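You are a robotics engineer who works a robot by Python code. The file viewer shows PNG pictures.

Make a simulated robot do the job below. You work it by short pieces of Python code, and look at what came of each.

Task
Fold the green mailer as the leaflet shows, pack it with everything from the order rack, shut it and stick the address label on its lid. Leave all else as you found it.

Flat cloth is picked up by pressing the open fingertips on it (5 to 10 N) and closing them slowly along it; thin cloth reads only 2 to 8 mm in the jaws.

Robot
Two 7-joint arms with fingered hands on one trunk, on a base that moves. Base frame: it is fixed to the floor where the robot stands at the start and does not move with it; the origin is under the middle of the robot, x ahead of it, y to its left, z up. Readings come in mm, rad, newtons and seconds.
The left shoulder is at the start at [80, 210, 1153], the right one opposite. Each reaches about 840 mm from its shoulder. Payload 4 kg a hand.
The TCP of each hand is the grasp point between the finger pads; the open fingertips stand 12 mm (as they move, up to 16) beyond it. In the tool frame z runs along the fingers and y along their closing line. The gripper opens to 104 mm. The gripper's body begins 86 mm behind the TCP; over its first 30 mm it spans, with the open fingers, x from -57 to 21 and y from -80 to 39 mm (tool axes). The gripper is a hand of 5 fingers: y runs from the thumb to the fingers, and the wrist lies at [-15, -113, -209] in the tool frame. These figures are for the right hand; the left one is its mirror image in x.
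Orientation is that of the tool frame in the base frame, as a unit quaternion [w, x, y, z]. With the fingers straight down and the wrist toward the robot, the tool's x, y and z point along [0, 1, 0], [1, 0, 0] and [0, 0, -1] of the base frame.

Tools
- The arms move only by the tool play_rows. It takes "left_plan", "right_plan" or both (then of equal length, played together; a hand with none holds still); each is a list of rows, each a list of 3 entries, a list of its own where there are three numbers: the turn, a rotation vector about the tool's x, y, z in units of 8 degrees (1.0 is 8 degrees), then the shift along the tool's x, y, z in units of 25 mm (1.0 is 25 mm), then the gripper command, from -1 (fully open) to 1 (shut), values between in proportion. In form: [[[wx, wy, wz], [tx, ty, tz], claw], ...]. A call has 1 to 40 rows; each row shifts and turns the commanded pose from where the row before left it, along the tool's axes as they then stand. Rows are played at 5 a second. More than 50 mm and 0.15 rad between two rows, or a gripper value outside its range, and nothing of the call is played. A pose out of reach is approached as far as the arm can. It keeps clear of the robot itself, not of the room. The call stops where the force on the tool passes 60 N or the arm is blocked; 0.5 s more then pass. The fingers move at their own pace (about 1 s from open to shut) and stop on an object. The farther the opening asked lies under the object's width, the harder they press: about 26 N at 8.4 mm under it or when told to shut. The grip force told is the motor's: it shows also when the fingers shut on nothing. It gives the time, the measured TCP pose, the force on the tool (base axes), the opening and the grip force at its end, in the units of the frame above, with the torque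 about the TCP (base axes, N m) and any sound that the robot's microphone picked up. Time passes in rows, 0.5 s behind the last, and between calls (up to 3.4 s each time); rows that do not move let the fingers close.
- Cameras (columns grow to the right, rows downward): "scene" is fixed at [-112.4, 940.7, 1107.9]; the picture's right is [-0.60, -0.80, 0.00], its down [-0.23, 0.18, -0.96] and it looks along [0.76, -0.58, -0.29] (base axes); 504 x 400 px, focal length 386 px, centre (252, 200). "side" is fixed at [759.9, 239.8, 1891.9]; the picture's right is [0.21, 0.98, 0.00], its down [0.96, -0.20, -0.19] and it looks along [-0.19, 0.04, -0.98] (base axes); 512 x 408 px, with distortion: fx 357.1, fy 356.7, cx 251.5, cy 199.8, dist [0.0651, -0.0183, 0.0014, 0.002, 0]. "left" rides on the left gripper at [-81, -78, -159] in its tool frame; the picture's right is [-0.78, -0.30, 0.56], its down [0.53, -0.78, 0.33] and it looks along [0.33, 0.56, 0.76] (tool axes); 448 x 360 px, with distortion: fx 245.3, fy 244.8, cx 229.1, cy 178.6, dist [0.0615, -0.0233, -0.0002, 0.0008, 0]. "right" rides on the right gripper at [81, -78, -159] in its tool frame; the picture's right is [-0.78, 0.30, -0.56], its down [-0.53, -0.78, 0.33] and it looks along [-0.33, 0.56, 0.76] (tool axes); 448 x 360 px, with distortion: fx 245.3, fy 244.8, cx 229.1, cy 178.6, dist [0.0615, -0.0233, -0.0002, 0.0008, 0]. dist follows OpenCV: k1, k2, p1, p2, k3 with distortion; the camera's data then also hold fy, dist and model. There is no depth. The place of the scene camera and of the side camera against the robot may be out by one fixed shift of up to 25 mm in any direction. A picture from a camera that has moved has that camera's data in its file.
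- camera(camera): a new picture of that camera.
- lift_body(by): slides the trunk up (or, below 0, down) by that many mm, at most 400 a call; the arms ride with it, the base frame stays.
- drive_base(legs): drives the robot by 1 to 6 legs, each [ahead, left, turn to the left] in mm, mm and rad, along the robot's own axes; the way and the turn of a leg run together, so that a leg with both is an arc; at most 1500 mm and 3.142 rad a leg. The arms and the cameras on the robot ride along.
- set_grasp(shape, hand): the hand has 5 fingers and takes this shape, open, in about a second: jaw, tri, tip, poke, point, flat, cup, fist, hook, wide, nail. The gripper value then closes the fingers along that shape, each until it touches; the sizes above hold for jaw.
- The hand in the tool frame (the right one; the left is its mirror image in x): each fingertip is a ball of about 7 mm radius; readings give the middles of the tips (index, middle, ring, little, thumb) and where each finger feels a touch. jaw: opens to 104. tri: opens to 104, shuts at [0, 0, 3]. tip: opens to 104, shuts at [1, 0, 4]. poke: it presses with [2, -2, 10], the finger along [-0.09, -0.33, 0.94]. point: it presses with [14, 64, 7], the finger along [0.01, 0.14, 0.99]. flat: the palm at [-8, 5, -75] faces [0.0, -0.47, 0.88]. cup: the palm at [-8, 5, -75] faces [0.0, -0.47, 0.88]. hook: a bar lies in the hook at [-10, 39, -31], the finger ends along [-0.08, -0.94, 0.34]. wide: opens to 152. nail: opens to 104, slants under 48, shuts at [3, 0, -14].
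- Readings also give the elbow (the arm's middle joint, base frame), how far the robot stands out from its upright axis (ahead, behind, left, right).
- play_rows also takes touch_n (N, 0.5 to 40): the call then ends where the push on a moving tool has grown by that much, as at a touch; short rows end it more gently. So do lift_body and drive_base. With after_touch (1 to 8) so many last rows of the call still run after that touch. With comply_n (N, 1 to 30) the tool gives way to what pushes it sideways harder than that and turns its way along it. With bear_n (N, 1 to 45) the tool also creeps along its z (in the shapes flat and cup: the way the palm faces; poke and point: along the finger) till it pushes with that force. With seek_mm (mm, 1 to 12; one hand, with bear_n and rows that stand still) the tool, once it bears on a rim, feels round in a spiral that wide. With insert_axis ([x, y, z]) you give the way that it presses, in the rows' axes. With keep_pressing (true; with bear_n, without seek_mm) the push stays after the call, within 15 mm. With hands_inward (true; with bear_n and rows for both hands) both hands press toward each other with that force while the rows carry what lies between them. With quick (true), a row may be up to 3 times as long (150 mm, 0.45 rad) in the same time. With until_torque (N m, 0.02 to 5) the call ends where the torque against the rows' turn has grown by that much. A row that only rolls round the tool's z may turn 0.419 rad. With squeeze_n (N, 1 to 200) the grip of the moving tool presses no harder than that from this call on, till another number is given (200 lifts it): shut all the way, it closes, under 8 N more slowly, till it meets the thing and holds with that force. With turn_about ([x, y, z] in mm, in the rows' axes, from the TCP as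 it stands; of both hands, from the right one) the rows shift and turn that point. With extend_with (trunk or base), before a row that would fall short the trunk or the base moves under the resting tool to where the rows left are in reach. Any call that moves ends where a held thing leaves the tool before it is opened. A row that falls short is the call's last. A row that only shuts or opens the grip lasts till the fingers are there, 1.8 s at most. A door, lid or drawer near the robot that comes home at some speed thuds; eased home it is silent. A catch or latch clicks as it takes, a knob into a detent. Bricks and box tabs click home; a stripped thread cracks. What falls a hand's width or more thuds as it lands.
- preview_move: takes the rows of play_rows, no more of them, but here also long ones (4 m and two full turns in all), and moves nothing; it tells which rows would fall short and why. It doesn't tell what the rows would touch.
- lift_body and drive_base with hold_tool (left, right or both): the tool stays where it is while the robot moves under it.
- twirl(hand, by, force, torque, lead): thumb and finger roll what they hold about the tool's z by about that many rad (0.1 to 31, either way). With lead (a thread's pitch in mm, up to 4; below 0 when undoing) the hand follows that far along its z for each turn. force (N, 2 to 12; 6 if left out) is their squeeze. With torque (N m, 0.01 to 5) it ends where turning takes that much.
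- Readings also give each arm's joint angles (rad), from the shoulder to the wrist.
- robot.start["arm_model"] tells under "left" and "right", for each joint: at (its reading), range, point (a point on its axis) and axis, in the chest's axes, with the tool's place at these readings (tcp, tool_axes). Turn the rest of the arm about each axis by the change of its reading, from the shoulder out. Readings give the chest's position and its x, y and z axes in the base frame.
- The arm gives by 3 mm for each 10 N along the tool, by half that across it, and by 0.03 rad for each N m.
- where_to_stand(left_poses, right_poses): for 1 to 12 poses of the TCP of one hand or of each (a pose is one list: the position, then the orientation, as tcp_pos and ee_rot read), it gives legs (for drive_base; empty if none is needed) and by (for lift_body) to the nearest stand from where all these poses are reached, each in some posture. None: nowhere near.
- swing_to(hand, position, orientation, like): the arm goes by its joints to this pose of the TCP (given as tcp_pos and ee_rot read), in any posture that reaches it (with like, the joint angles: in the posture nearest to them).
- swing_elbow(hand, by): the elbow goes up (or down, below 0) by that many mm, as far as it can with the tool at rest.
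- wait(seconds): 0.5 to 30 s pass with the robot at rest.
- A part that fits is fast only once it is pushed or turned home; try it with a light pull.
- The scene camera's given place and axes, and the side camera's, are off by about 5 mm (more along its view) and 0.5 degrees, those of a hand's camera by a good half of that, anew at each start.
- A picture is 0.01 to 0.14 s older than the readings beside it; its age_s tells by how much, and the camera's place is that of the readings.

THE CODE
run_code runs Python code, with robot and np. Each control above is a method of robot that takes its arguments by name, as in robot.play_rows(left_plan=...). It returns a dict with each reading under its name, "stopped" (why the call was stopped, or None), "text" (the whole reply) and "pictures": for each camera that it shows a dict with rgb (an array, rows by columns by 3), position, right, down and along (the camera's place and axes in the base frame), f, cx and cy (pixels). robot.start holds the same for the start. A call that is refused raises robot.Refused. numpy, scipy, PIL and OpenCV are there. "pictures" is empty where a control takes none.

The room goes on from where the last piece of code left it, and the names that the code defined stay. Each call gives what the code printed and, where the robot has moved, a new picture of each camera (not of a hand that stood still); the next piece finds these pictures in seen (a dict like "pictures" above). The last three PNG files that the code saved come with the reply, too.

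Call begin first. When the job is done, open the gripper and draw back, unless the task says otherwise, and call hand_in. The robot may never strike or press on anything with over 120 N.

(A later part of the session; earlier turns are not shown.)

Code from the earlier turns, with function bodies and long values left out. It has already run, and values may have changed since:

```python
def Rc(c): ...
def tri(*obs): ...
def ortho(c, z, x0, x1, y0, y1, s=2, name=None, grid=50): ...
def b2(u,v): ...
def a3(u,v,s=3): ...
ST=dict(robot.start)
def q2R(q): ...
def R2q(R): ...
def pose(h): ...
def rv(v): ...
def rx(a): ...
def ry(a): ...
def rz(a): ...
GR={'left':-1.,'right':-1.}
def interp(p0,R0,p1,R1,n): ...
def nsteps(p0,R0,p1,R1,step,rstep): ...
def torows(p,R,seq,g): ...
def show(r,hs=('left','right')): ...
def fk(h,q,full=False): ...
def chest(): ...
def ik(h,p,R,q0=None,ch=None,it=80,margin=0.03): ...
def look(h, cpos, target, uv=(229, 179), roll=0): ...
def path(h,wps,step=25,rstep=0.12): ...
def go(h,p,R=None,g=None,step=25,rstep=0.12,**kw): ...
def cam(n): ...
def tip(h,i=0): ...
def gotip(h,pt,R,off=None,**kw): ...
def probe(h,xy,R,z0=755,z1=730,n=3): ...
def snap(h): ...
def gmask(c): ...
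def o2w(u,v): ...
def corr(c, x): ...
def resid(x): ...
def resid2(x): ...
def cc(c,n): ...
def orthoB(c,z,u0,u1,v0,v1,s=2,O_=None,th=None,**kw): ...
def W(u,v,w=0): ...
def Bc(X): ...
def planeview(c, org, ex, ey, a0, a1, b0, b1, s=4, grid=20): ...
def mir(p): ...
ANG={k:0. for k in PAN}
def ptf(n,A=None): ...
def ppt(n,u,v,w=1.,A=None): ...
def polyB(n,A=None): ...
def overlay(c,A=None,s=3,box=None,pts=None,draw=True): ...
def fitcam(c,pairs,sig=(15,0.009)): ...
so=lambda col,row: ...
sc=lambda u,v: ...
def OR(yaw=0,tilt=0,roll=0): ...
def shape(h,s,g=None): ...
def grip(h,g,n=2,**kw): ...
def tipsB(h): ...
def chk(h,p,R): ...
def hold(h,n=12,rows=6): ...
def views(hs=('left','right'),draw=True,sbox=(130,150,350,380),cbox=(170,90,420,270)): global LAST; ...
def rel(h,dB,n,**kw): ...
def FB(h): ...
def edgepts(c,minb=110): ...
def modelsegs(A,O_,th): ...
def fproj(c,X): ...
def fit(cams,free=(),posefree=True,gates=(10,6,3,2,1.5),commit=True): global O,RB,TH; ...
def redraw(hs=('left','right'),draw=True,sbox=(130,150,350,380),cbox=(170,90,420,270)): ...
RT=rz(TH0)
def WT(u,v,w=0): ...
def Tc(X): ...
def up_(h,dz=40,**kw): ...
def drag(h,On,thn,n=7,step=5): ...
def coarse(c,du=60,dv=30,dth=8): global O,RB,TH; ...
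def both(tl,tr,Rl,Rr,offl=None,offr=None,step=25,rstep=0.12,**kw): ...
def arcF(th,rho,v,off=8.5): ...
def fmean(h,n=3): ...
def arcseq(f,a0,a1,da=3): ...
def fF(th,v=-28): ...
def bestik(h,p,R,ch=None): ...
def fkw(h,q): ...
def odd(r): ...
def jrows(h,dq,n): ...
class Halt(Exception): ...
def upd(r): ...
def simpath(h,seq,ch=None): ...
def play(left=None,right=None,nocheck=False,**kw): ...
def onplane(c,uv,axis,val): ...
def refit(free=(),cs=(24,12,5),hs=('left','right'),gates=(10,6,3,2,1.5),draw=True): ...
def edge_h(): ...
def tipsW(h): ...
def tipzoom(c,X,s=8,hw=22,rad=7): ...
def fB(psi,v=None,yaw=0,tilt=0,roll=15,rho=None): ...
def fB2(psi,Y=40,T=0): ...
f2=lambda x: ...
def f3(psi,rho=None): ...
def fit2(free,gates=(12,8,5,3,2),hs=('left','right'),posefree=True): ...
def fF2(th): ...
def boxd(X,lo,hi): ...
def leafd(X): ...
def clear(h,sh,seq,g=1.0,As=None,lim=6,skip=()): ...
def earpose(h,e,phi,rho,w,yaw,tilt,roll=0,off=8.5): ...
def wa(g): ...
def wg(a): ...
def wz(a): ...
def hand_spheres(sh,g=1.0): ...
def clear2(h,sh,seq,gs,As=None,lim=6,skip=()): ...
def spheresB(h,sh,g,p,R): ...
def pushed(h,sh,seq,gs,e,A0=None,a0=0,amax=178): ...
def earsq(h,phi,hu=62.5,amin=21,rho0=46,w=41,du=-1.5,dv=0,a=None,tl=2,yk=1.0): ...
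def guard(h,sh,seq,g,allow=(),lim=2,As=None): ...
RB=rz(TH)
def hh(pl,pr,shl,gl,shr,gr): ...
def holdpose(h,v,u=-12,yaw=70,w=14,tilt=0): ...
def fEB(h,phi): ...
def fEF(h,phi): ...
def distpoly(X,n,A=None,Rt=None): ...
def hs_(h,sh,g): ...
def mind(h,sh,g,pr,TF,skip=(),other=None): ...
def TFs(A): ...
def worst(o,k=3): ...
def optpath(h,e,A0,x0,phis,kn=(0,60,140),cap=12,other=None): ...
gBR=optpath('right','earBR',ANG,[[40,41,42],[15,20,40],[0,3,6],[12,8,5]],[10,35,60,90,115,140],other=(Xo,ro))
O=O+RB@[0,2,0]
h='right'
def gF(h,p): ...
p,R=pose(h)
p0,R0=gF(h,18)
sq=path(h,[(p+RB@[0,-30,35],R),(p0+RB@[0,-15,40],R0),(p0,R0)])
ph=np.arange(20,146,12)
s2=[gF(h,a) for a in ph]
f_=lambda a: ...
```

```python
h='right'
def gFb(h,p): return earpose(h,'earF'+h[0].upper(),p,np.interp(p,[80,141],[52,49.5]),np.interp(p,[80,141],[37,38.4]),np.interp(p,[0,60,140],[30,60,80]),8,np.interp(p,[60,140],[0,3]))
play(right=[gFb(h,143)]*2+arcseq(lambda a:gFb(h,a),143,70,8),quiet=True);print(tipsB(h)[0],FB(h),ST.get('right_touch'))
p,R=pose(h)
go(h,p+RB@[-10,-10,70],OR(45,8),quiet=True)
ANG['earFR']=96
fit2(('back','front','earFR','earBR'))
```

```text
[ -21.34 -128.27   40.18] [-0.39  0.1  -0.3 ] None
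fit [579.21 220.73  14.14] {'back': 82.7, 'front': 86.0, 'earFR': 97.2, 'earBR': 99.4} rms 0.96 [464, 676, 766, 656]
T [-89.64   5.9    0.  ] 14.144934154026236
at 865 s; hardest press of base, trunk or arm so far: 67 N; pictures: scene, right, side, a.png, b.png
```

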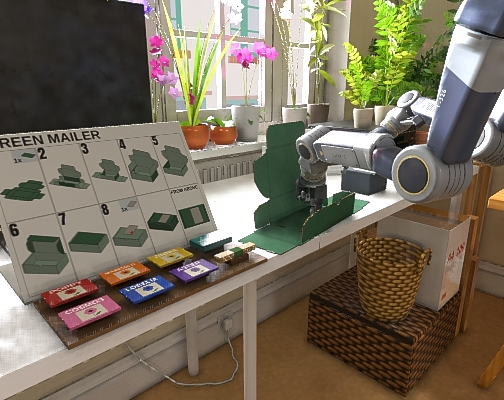

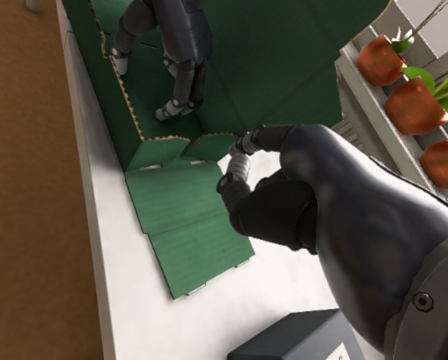

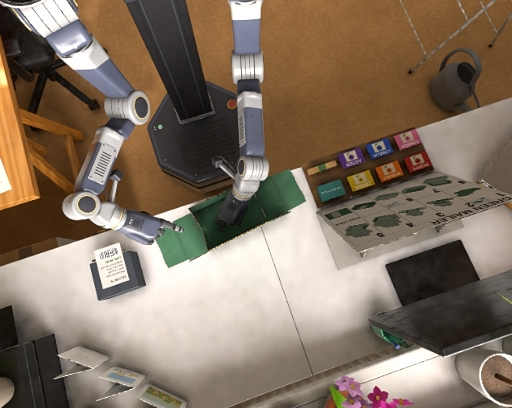

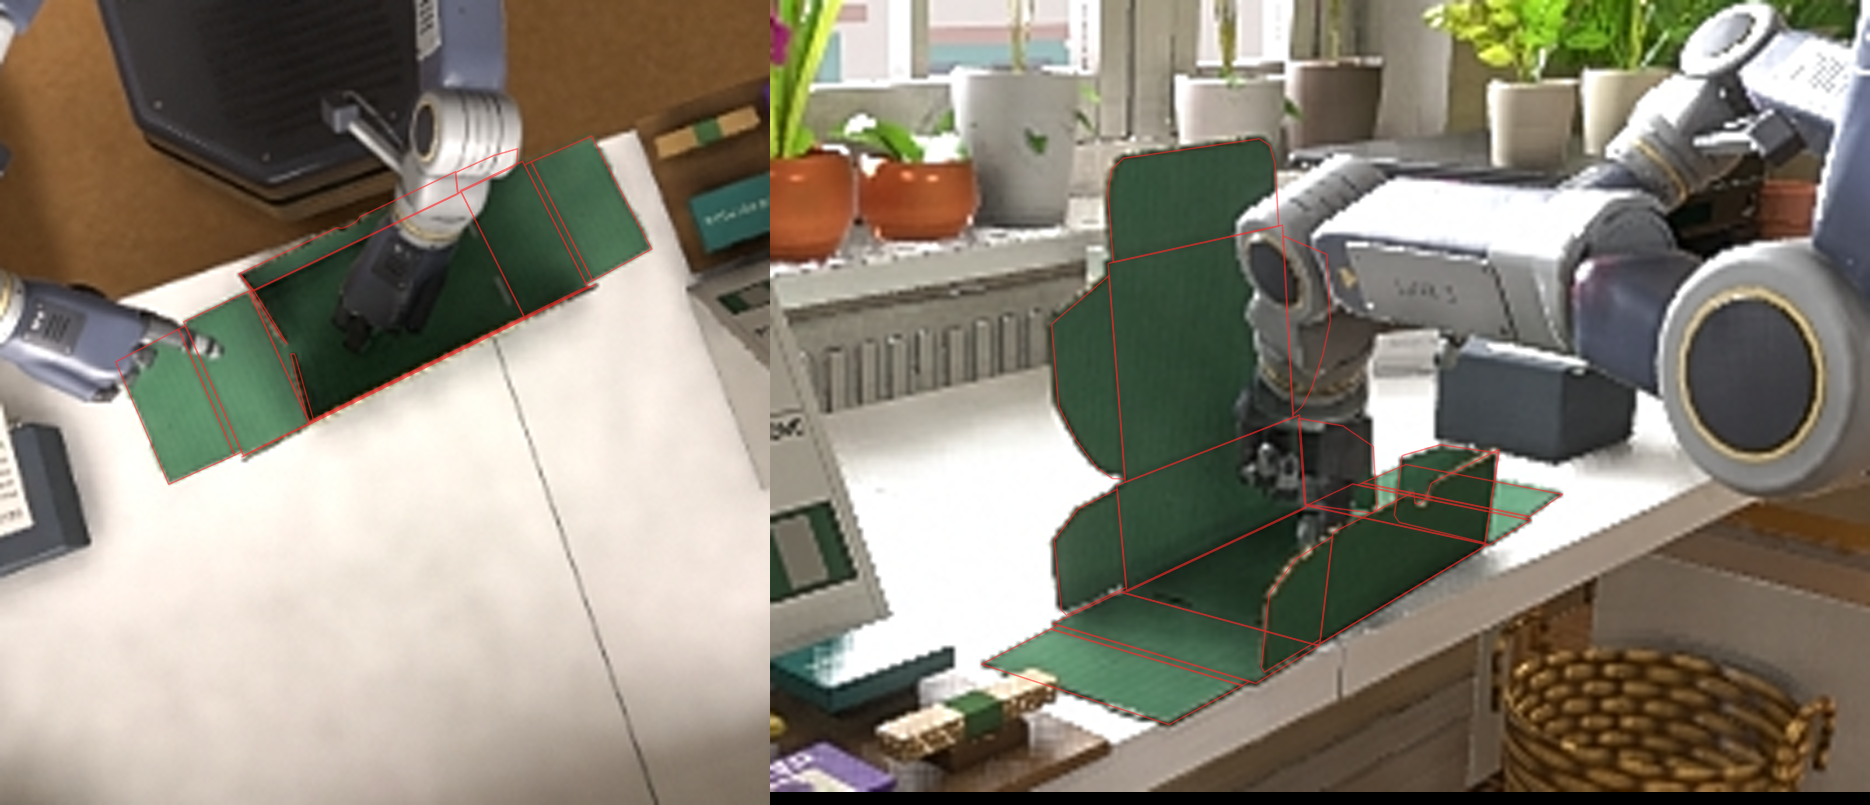

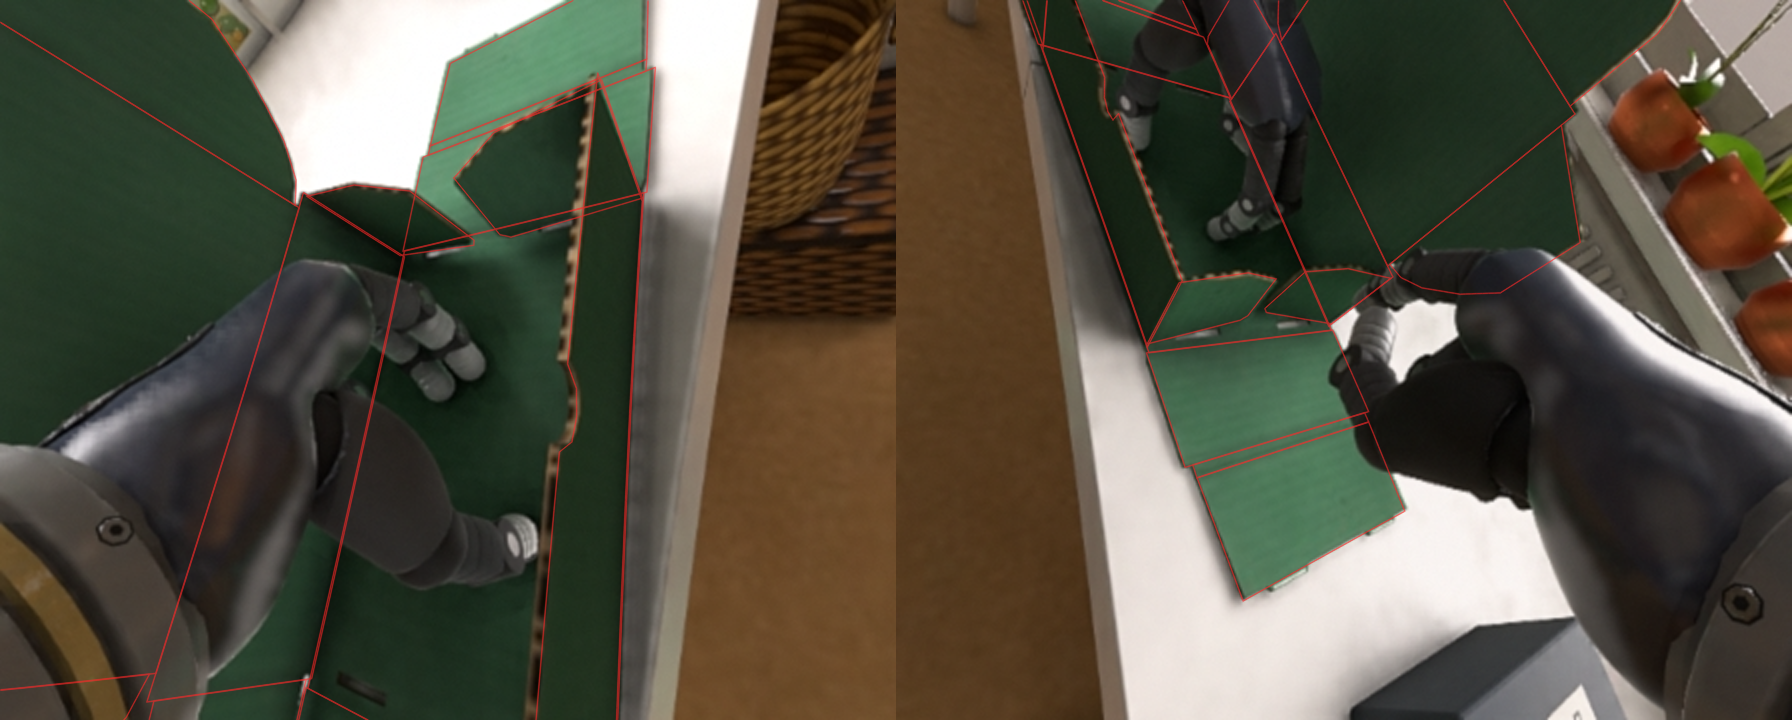

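```python
h='left'
p,R=pose(h)
sq=path(h,[(p+[0,0,20],R),(p+RB@[-3,0,62],R),(p+RB@[-25,20,105],R),(W(-70,170,140),OR(-20,5))],step=22)
guard(h,'tri',sq,-0.1,allow=('floor','table'))
play(left=sq,quiet=True)
shape('left','jaw');shape('left','point')
h='right'
shape(h,'jaw');shape(h,'tri',-0.1)
HP=holdpose(h,0,-15,58)
p,R=pose(h)
sq=path(h,[(HP[0]+RB@[-20,-60,105],HP[1]),(HP[0]+RB@[-12,0,100],HP[1]),(HP[0]+RB@[-3,0,62],HP[1]),(HP[0]+[0,0,3],HP[1])])
guard(h,'tri',sq,-0.1,allow=('floor','table'))
play(right=sq,gr=-0.1)
hold(h,24)
fit2(('back','front','earFR','earBR'))
```

```text
clear left {}
clear right {('tip0', 'floor'): (3.2, 13), ('tip1', 'floor'): (3.2, 13), ('thumbtip', 'floor'): (4.2, 13), ('tip0', 'table'): (6.0, 13), ('tip1', 'table'): (6.0, 13)}
t=875.8 stop=stopped in row 12 (right hand): the force on the tool passed its limit at 64 N (the readings are from after the stop) (hand on the other arm); the commanded pose is now the measured one
 right p=[564.5, 214.6, 850.8] F=[-4.5, -13.0, 17.3] T=[0.74, 0.01, 0.24] w=57.0 ff=0.0
  left_touch: [[-14.8, 65.9, 2.7], None, None, None, None]
  right_touch: [[13.9, 46.2, 9.8], None, None, None, None]
  right joints allow a turn about the tool's z of: [3.316, -1.571]
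  hardest press of base, trunk or arm so far: 67 N
  stops so far: 6, the hardest at 64 N
  stopped in row 12 (right hand): the force on the tool passed its limit at 64 N (the readings are from after the stop) (hand on the other arm); the commanded pose is now the measured one
  err right [-0.17 -2.47 99.4 ] [ 3.66 -1.04  0.25]
t=877.8 stop=None
 right p=[564.5, 216.8, 849.7] F=[-4.3, -6.7, 21.0] T=[0.69, -0.04, 0.12] w=55.3 ff=0.2
  left_mean force: [4.2, 6.74, -8.34]
  left_touch: [[-12.4, 67.4, 3.9], None, None, None, None]
  right_mean force: [-4.64, -7.77, 22.04]
  right_still pressing with: 24
  right_touch: [[7.5, 33.4, 11.7], None, None, None, None]
  right joints allow a turn about the tool's z of: [3.316, -1.571]
  hardest press of base, trunk or arm so far: 67 N
  stops so far: 6, the hardest at 64 N
[[ -4.21  30.69 113.96]
 [ 10.6   25.17 114.  ]
 [  0.69 -21.88 170.56]
 [  8.58 -29.07 175.64]
 [-34.02 -31.92 110.47]]
fit [584.3  210.56  19.48] {'back': 86.2, 'front': 84.2, 'earFR': 132.1, 'earBR': 98.5} rms 1.07 [153, 232, 275, 261]
T [-85.83  -4.82   0.  ] 19.47708464904795
at 878 s; hardest force stop 64 N; hardest press of base, trunk or arm so far: 67 N; pictures: scene, right, left, side, a.png, b.png
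```

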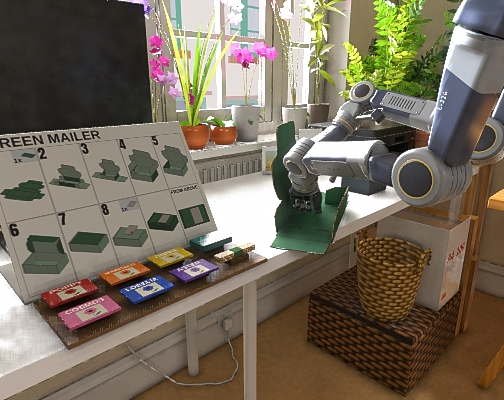

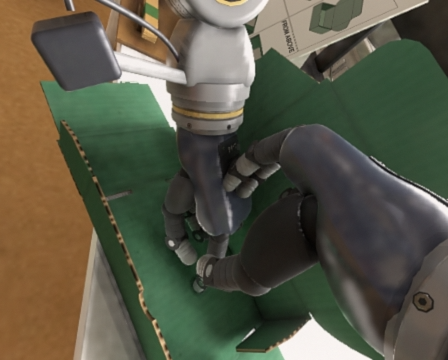

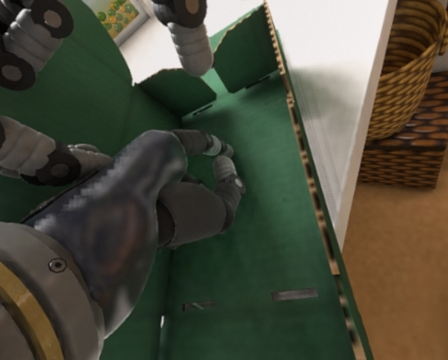

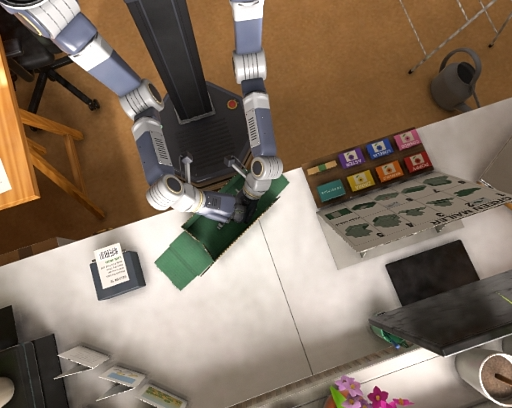

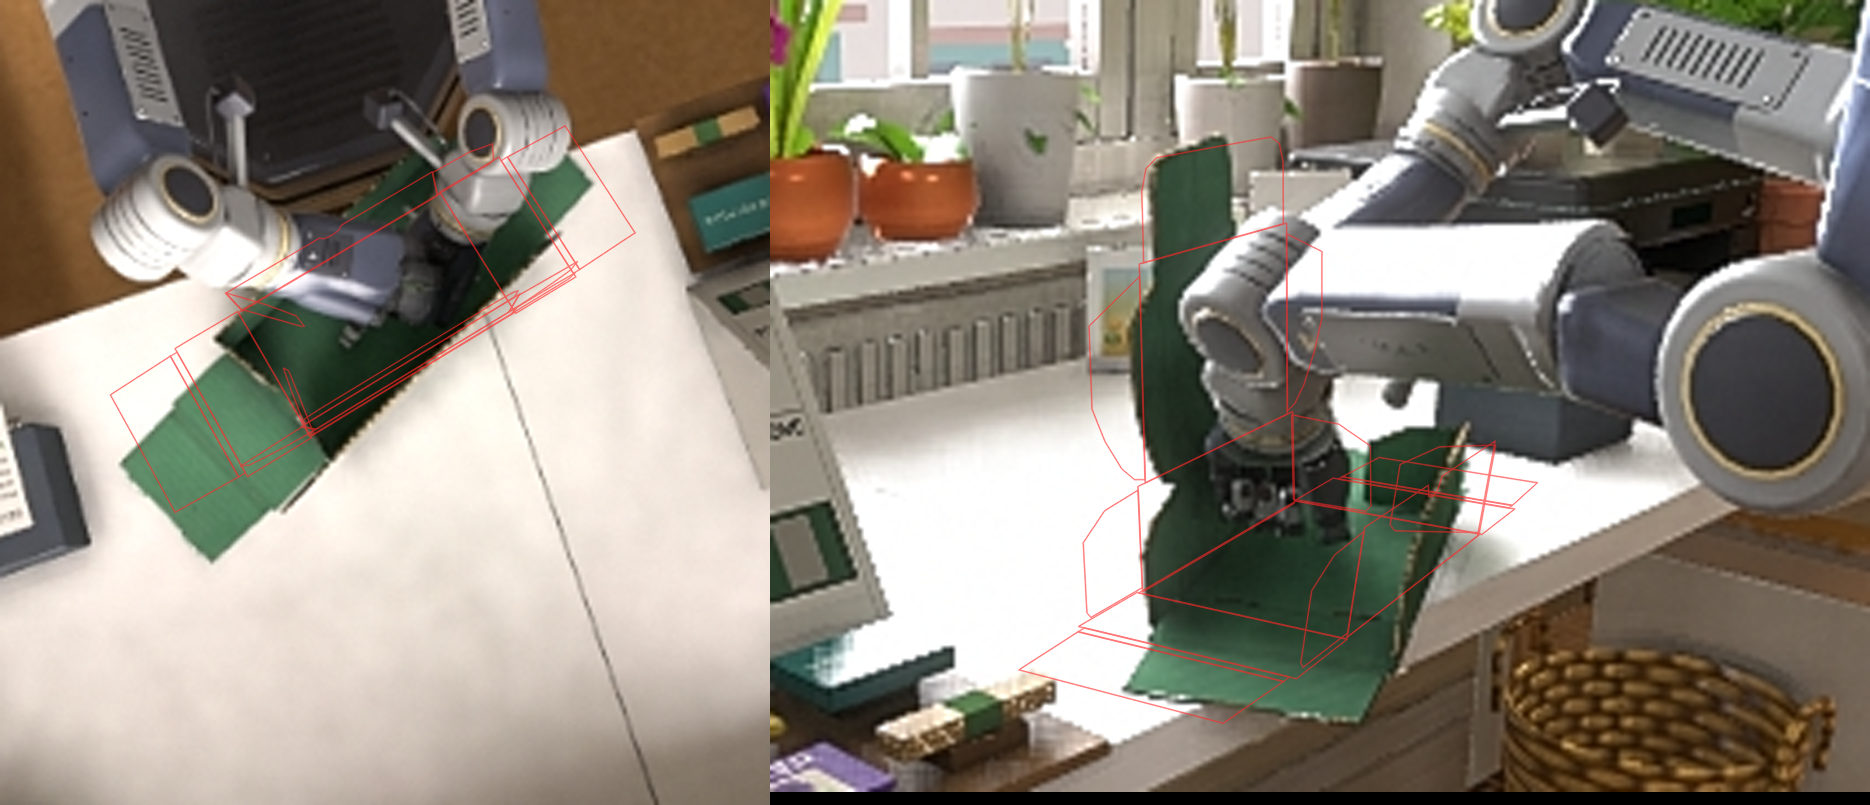

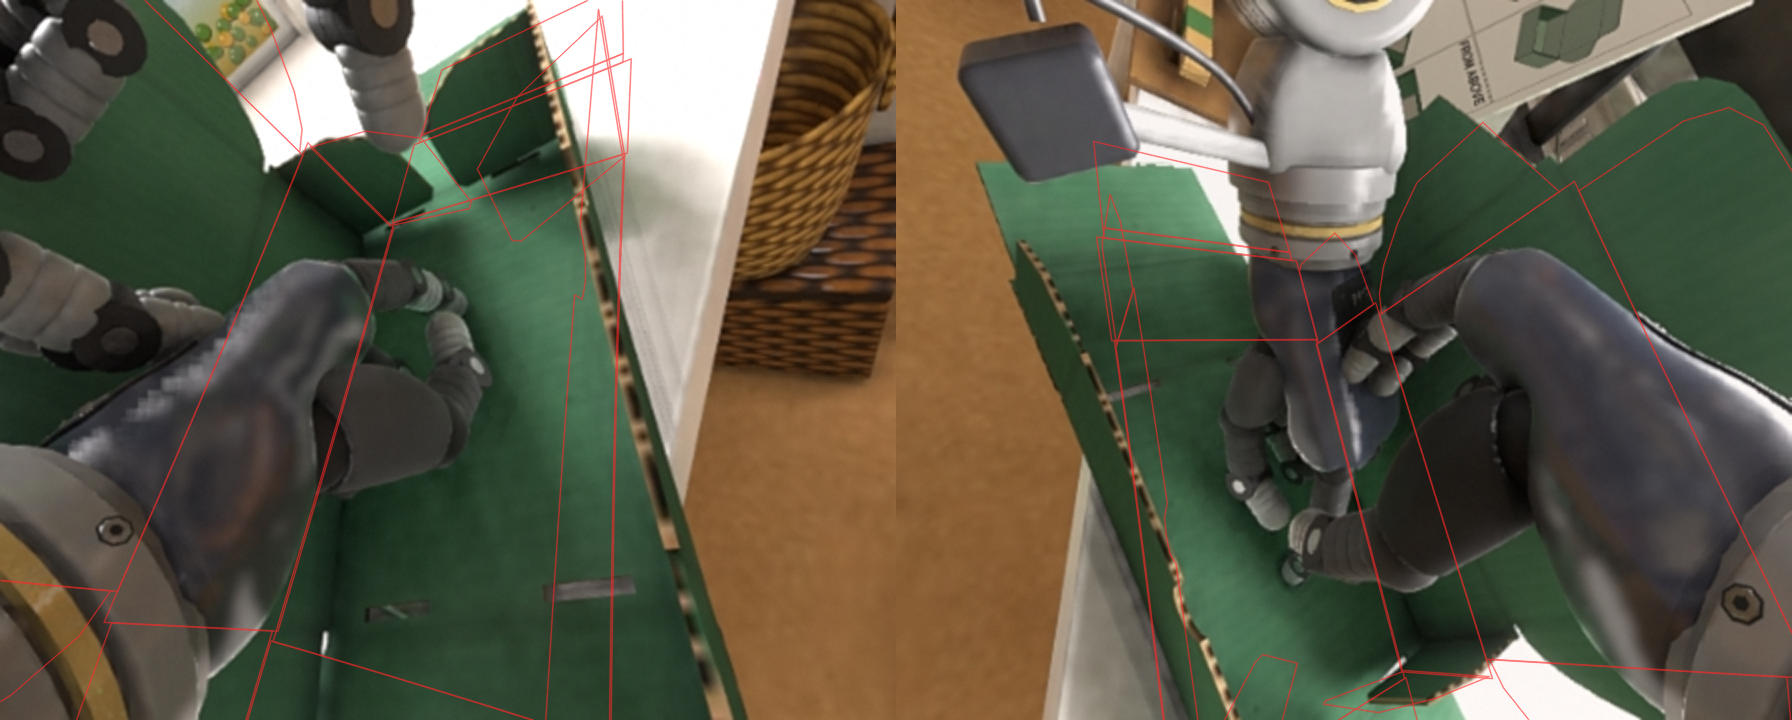

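```python
_play1=play
def play(left=None,right=None,nocheck=False,okstop=False,**kw):
    r=_play1(left=left,right=right,nocheck=nocheck,**kw)
    if r['stopped'] and not okstop and 'touch_n' not in kw:
        print('STOPPED',r['stopped']);raise Halt()
    if r['stopped'] and 'touch' not in r['stopped']: print('stopped:',r['stopped'])
    return r
p,R=pose('right')
r=go('right',p+[0,0,30],R,step=10,okstop=True)
p,R=pose('right')
r=go('right',p+RT@[-40,-110,50],R,step=25,okstop=True)
print(pose('left')[0],Tc(tipsW('left')),ST['left_force'],ST.get('left_touch'))
ANG.update(front=86,back=83,earFR=97,earBR=99)
TH=36;RB=rz(TH);O=WT(-90,-25,0)
refit(('back','front'),cs=(30,30,8))
```

```text
t=879.0 stop=None
 right p=[563.2, 217.1, 868.5] F=[-0.2, 0.0, 0.3] T=[0.02, -0.01, -0.01] w=58.2 ff=0.0
  left_touch: [[-9.1, 61.5, 6.7], None, None, None, None]
  right joints allow a turn about the tool's z of: [3.491, -1.745]
  hardest press of base, trunk or arm so far: 67 N
  stops so far: 6, the hardest at 64 N
  err right [ -1.3   0.3 -11.2] [-1.55  0.48 -0.11]
t=880.9 stop=None
 right p=[537.3, 101.5, 919.6] F=[0.2, 0.6, 0.8] T=[-0.01, 0.05, -0.05] w=57.9 ff=0.1
  left_touch: [[-13.7, 64.3, 5.3], None, None, None, None]
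  right joints allow a turn about the tool's z of: [4.363, -2.618]
  hardest press of base, trunk or arm so far: 67 N
  stops so far: 6, the hardest at 64 N
  err right [ 0.4  -1.55  1.1 ] [-0.02 -0.11 -0.  ]
[566.3 232.5 739.9] [[-71.22 -38.23   9.75]
 [-97.63  35.8   61.4 ]
 [-86.49  48.19  64.78]
 [-77.32  56.69  68.23]
 [-93.49 -13.44  34.75]] [-0.7, 1.2, 3.8] [[-13.7, 64.3, 5.3], None, None, None, None]
fit [586.42 195.24  33.22] {'back': 81.8, 'front': 88.9} rms 0.70 [527, 449, 776, 410]
T [-85.59 -20.29   0.  ] 33.224642380215194
at 881 s; hardest press of base, trunk or arm so far: 67 N; pictures: scene, right, left, side, a.png, b.png
```

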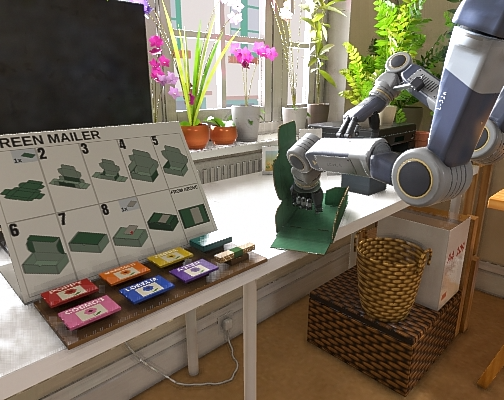

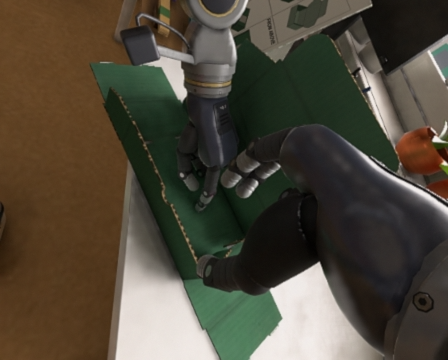

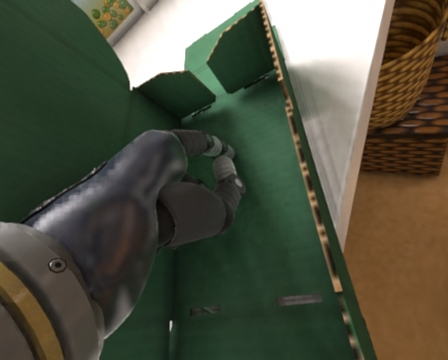

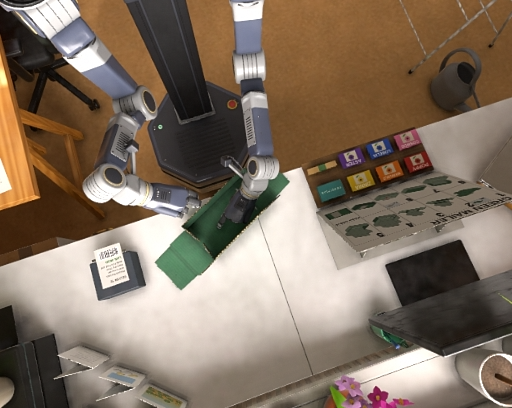

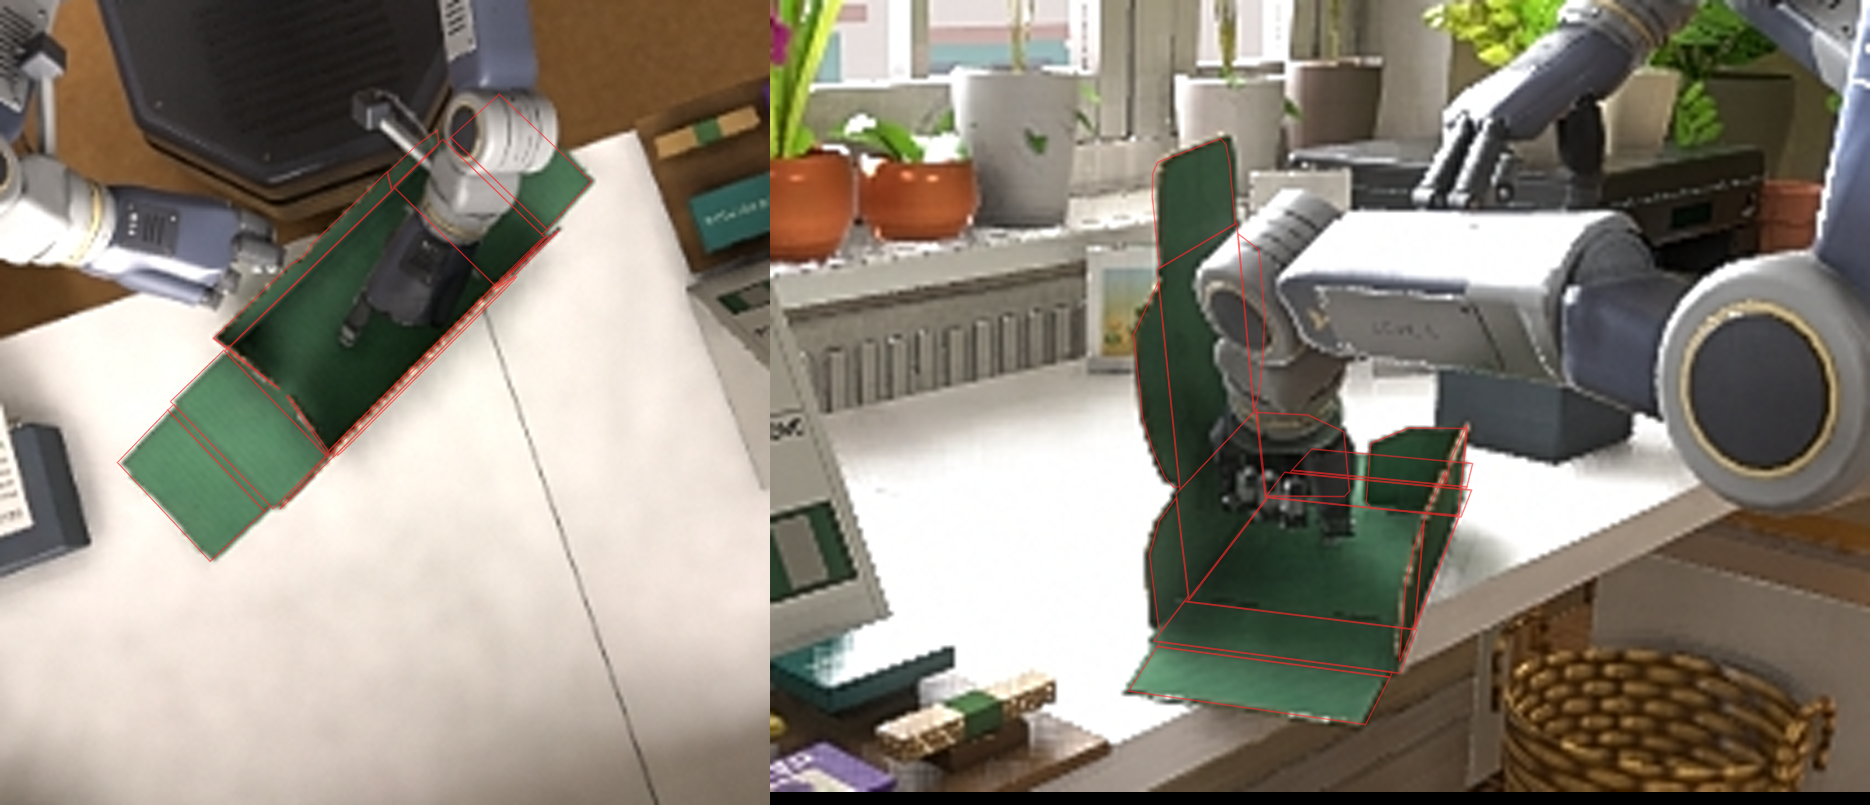

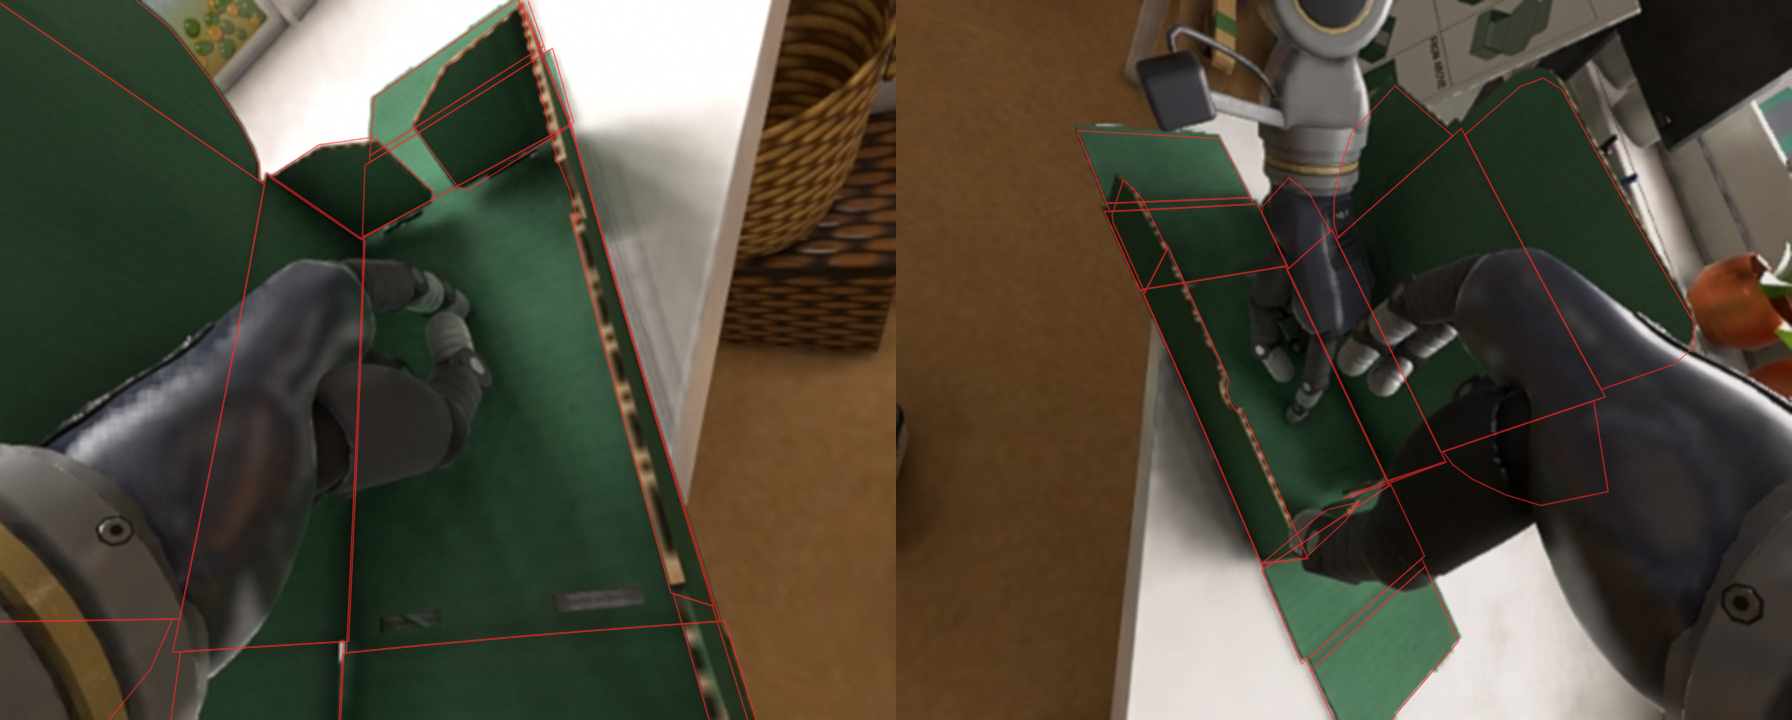

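```python
h='left'
p,R=pose(h)
sq=path(h,[(p+[0,0,15],R),(p+RB@[-8,0,85],R),(p+RB@[-30,30,125],R),(W(-70,170,150),OR(-30,5))],step=22)
guard(h,'point',sq,1,allow=('floor','table'))
play(left=sq)
fit2(('back','front','earFR','earBR'))
```

```text
clear left {}
t=884.3 stop=None
 left p=[434.2, 299.2, 882.2] F=[-0.3, -0.5, -0.4] T=[0.02, 0.0, -0.01] w=96.0 ff=0.0
  left joints allow a turn about the tool's z of: [1.745, -1.047]
  hardest press of base, trunk or arm so far: 67 N
  stops so far: 6, the hardest at 64 N
  err left [-0.52  0.11 -2.2 ] [ 0.26  0.39 -0.05]
fit [586.1  198.55  33.08] {'back': 82.0, 'front': 86.8, 'earFR': 93.9, 'earBR': 98.5} rms 0.92 [573, 590, 1143, 687]
T [-85.5  -16.96   0.  ] 33.07888171748941
at 884 s; hardest press of base, trunk or arm so far: 67 N; pictures: scene, left, side, a.png, b.png
```

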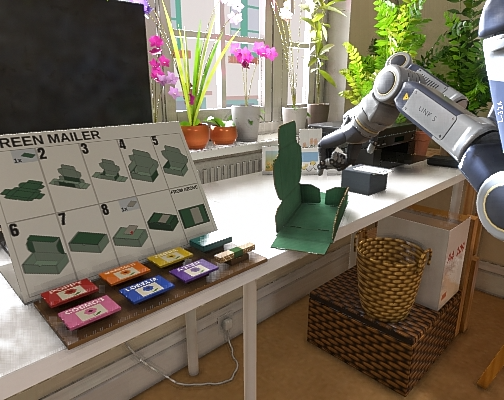

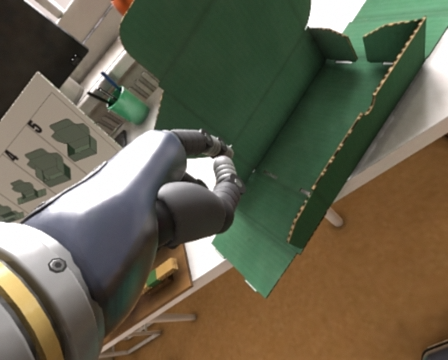

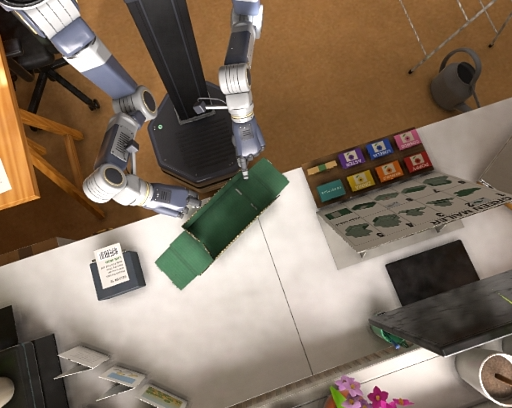

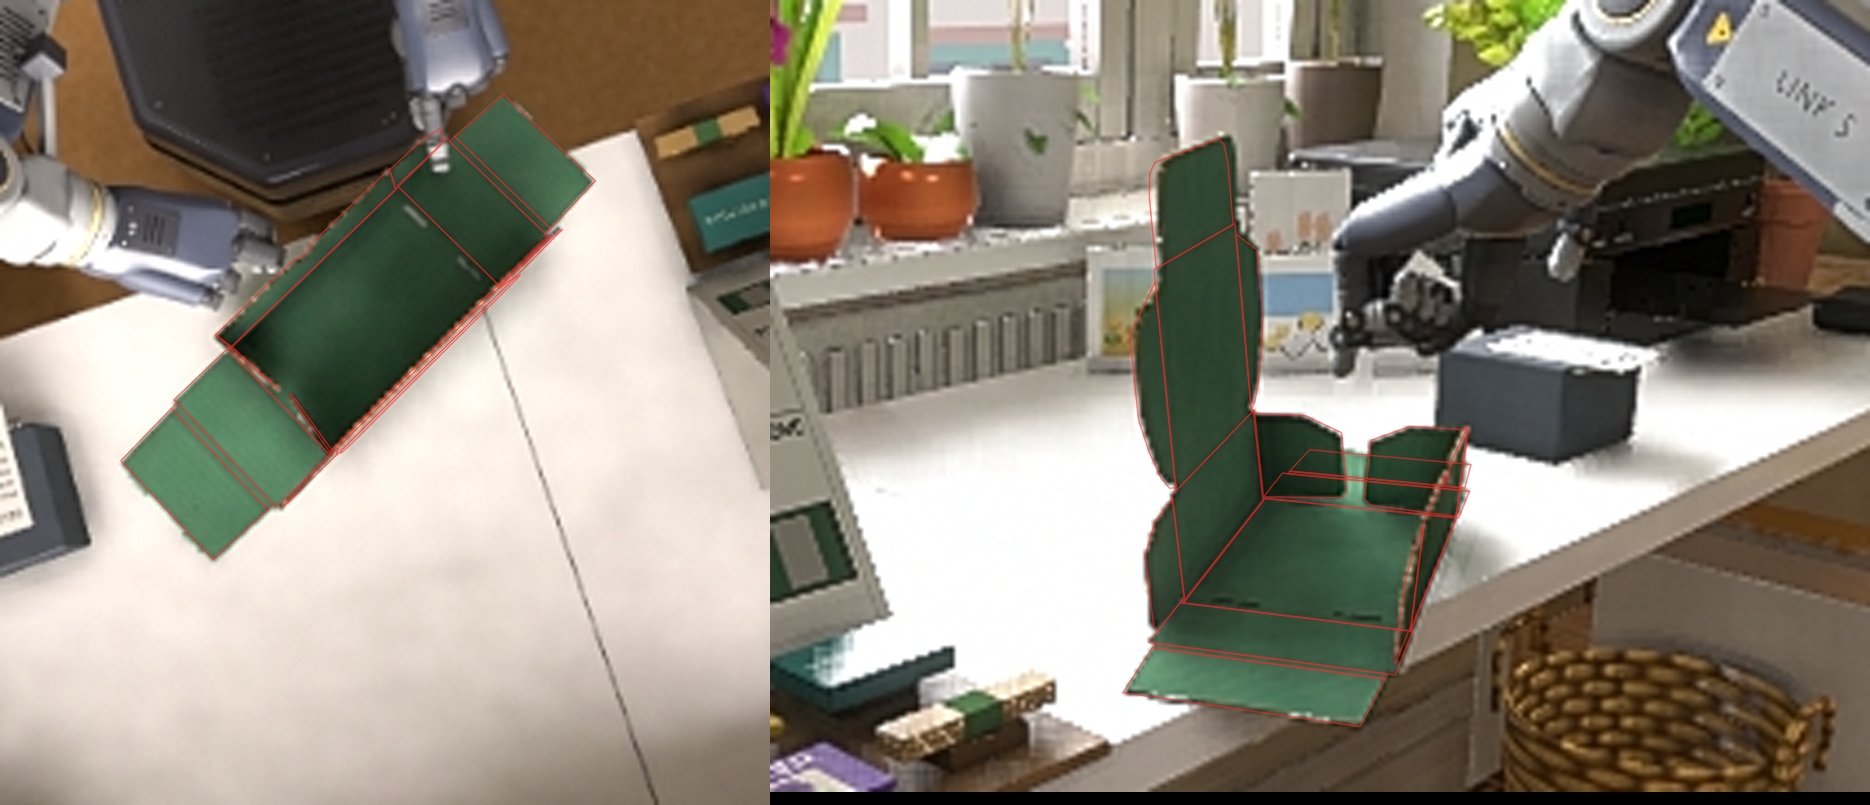

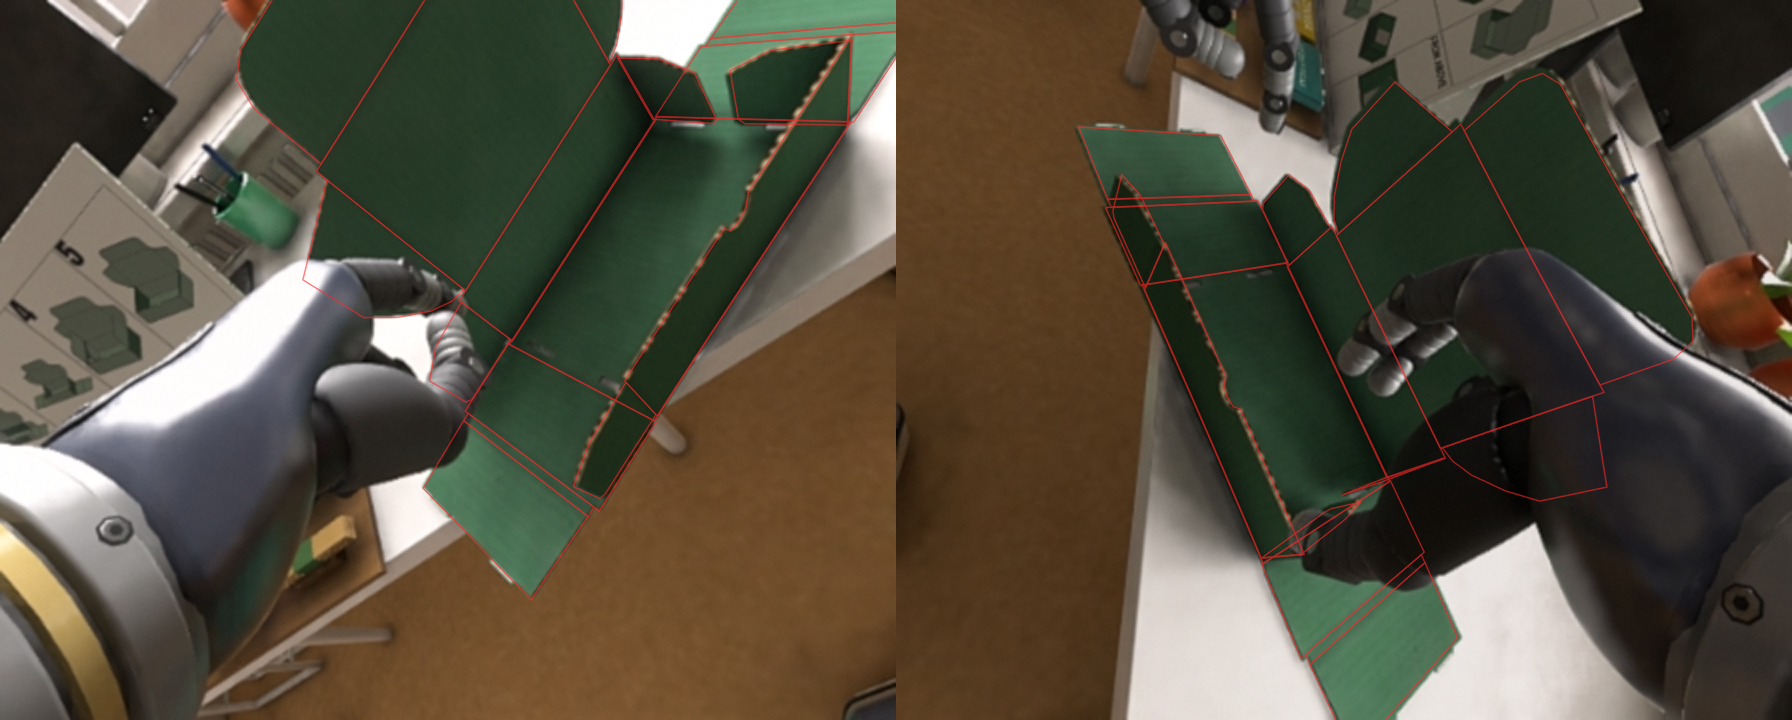

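```python
_guard0=guard
def guard(h,sh,seq,g,allow=(),lim=2,As=None,hlim=8):
    _guard0(h,sh,seq,g,allow,lim,As)
    o='left' if h=='right' else 'right';gs=g if hasattr(g,'__len__') else [g]*len(seq)
    so_=ST[o+'_shape'];n2,X2,r2=spheresB(o,so_,GR[o],*pose(o));best=(999,)
    for k,(s,g_) in enumerate(zip(seq,gs)):
        n1,X1,r1=spheresB(h,sh,g_,*s);D=np.linalg.norm(X1[:,None]-X2[None],axis=2)-r1[:,None]-r2[None]
        i,j=np.unravel_index(D.argmin(),D.shape)
        if D[i,j]<best[0]:best=(round(float(D[i,j]),1),n1[i],n2[j],k)
    print('  hands',best)
    if best[0]<hlim: raise Halt()
h='right'
HP=holdpose(h,0,-13,52)
sq=path(h,[(HP[0]+RB@[-20,-40,125],HP[1]),(HP[0]+RB@[-6,0,100],HP[1]),(HP[0]+RB@[-2,0,62],HP[1]),(HP[0]+[0,0,3],HP[1])])
guard(h,'tri',sq,-0.1,allow=('floor','table'))
play(right=sq,gr=-0.1)
hold(h,22)
fit2(('back','front','earFR','earBR'))
h='left'
def gB(h,p): return earpose(h,'earB'+h[0].upper(),p,np.interp(p,[0,80,145],[46,39,50]),np.interp(p,[0,80,145],[40,45,38]),np.interp(p,[0,60,140],[15,28,32]),np.interp(p,[0,60,140],[0,-5,1]),np.interp(p,[0,60,140],[12,9,5]))
def gBb(h,p): return earpose(h,'earB'+h[0].upper(),p,np.interp(p,[80,141],[52,49.5]),np.interp(p,[80,141],[38,38.4]),np.interp(p,[0,60,140],[15,28,32]),np.interp(p,[0,60,140],[0,-5,1]),np.interp(p,[0,60,140],[12,9,5]))
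ph=np.arange(0,146,12);s2=[gB(h,a) for a in ph];As=[{**ANG,'earBL':a} for a in ph]
print(pushed(h,'point',s2,[1]*len(s2),'earBL'));guard(h,'point',s2,1,allow=('earBL',),As=As)
print(simpath(h,path(h,[s2[0]])+s2))
```

```text
clear right {('tip0', 'floor'): (3.2, 10), ('tip1', 'floor'): (3.2, 10), ('thumbtip', 'floor'): (4.2, 10), ('tip0', 'table'): (6.0, 10), ('tip1', 'table'): (6.0, 10)}
  hands (73.2, 'f0', 'tip0', 5)
t=886.9 stop=None
 right p=[576.8, 191.3, 749.0] F=[0.4, -0.8, 0.3] T=[0.01, 0.02, 0.01] w=57.9 ff=0.2
  right joints allow a turn about the tool's z of: [1.92, -0.698]
  hardest press of base, trunk or arm so far: 67 N
  stops so far: 6, the hardest at 64 N
  err right [ 1.59 -0.15 -2.4 ] [ 0.11 -0.12 -0.12]
t=888.6 stop=None
 right p=[575.9, 194.0, 749.8] F=[-3.2, -1.2, 23.5] T=[-0.32, 0.12, 0.02] w=59.3 ff=3.7
  left_mean force: [0.09, 0.04, 0.01]
  right_mean force: [-2.53, -1.13, 18.59]
  right_still pressing with: 22
  right_touch: [[13.2, 38.0, 12.1], [-10.6, 35.7, 12.5], None, None, [4.6, -41.8, 11.6]]
  right joints allow a turn about the tool's z of: [1.92, -0.698]
  hardest press of base, trunk or arm so far: 67 N
  stops so far: 6, the hardest at 64 N
[[  4.18  35.87  11.14]
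 [ 18.46  25.25  11.98]
 [  4.47 -18.25  71.4 ]
 [ 11.69 -25.98  76.68]
 [-35.06 -26.67  12.98]]
fit [585.03 200.04  33.4 ] {'back': 82.8, 'front': 86.5, 'earFR': 92.2, 'earBR': 100.2} rms 0.86 [445, 555, 839, 831]
T [-86.38 -15.35   0.  ] 33.39623528652003
[9, 21, 32, 43, 54, 64, 75, 85, 95, 105, 116, 127, 138]
clear left {('f0', 'earBL'): (-4.7, 0), ('tip0', 'earBL'): (-6.9, 0)}
  hands (15.6, 'tip0', 'f0', 12)
(np.float64(-0.9522501798840011), np.float64(0.5216209838490382), np.float64(0.0389199044416273), array([-0.29,  0.05, -0.03,  1.58, -0.08, -0.97,  0.27]))
at 889 s; hardest press of base, trunk or arm so far: 67 N; pictures: scene, right, side, a.png, b.png
```

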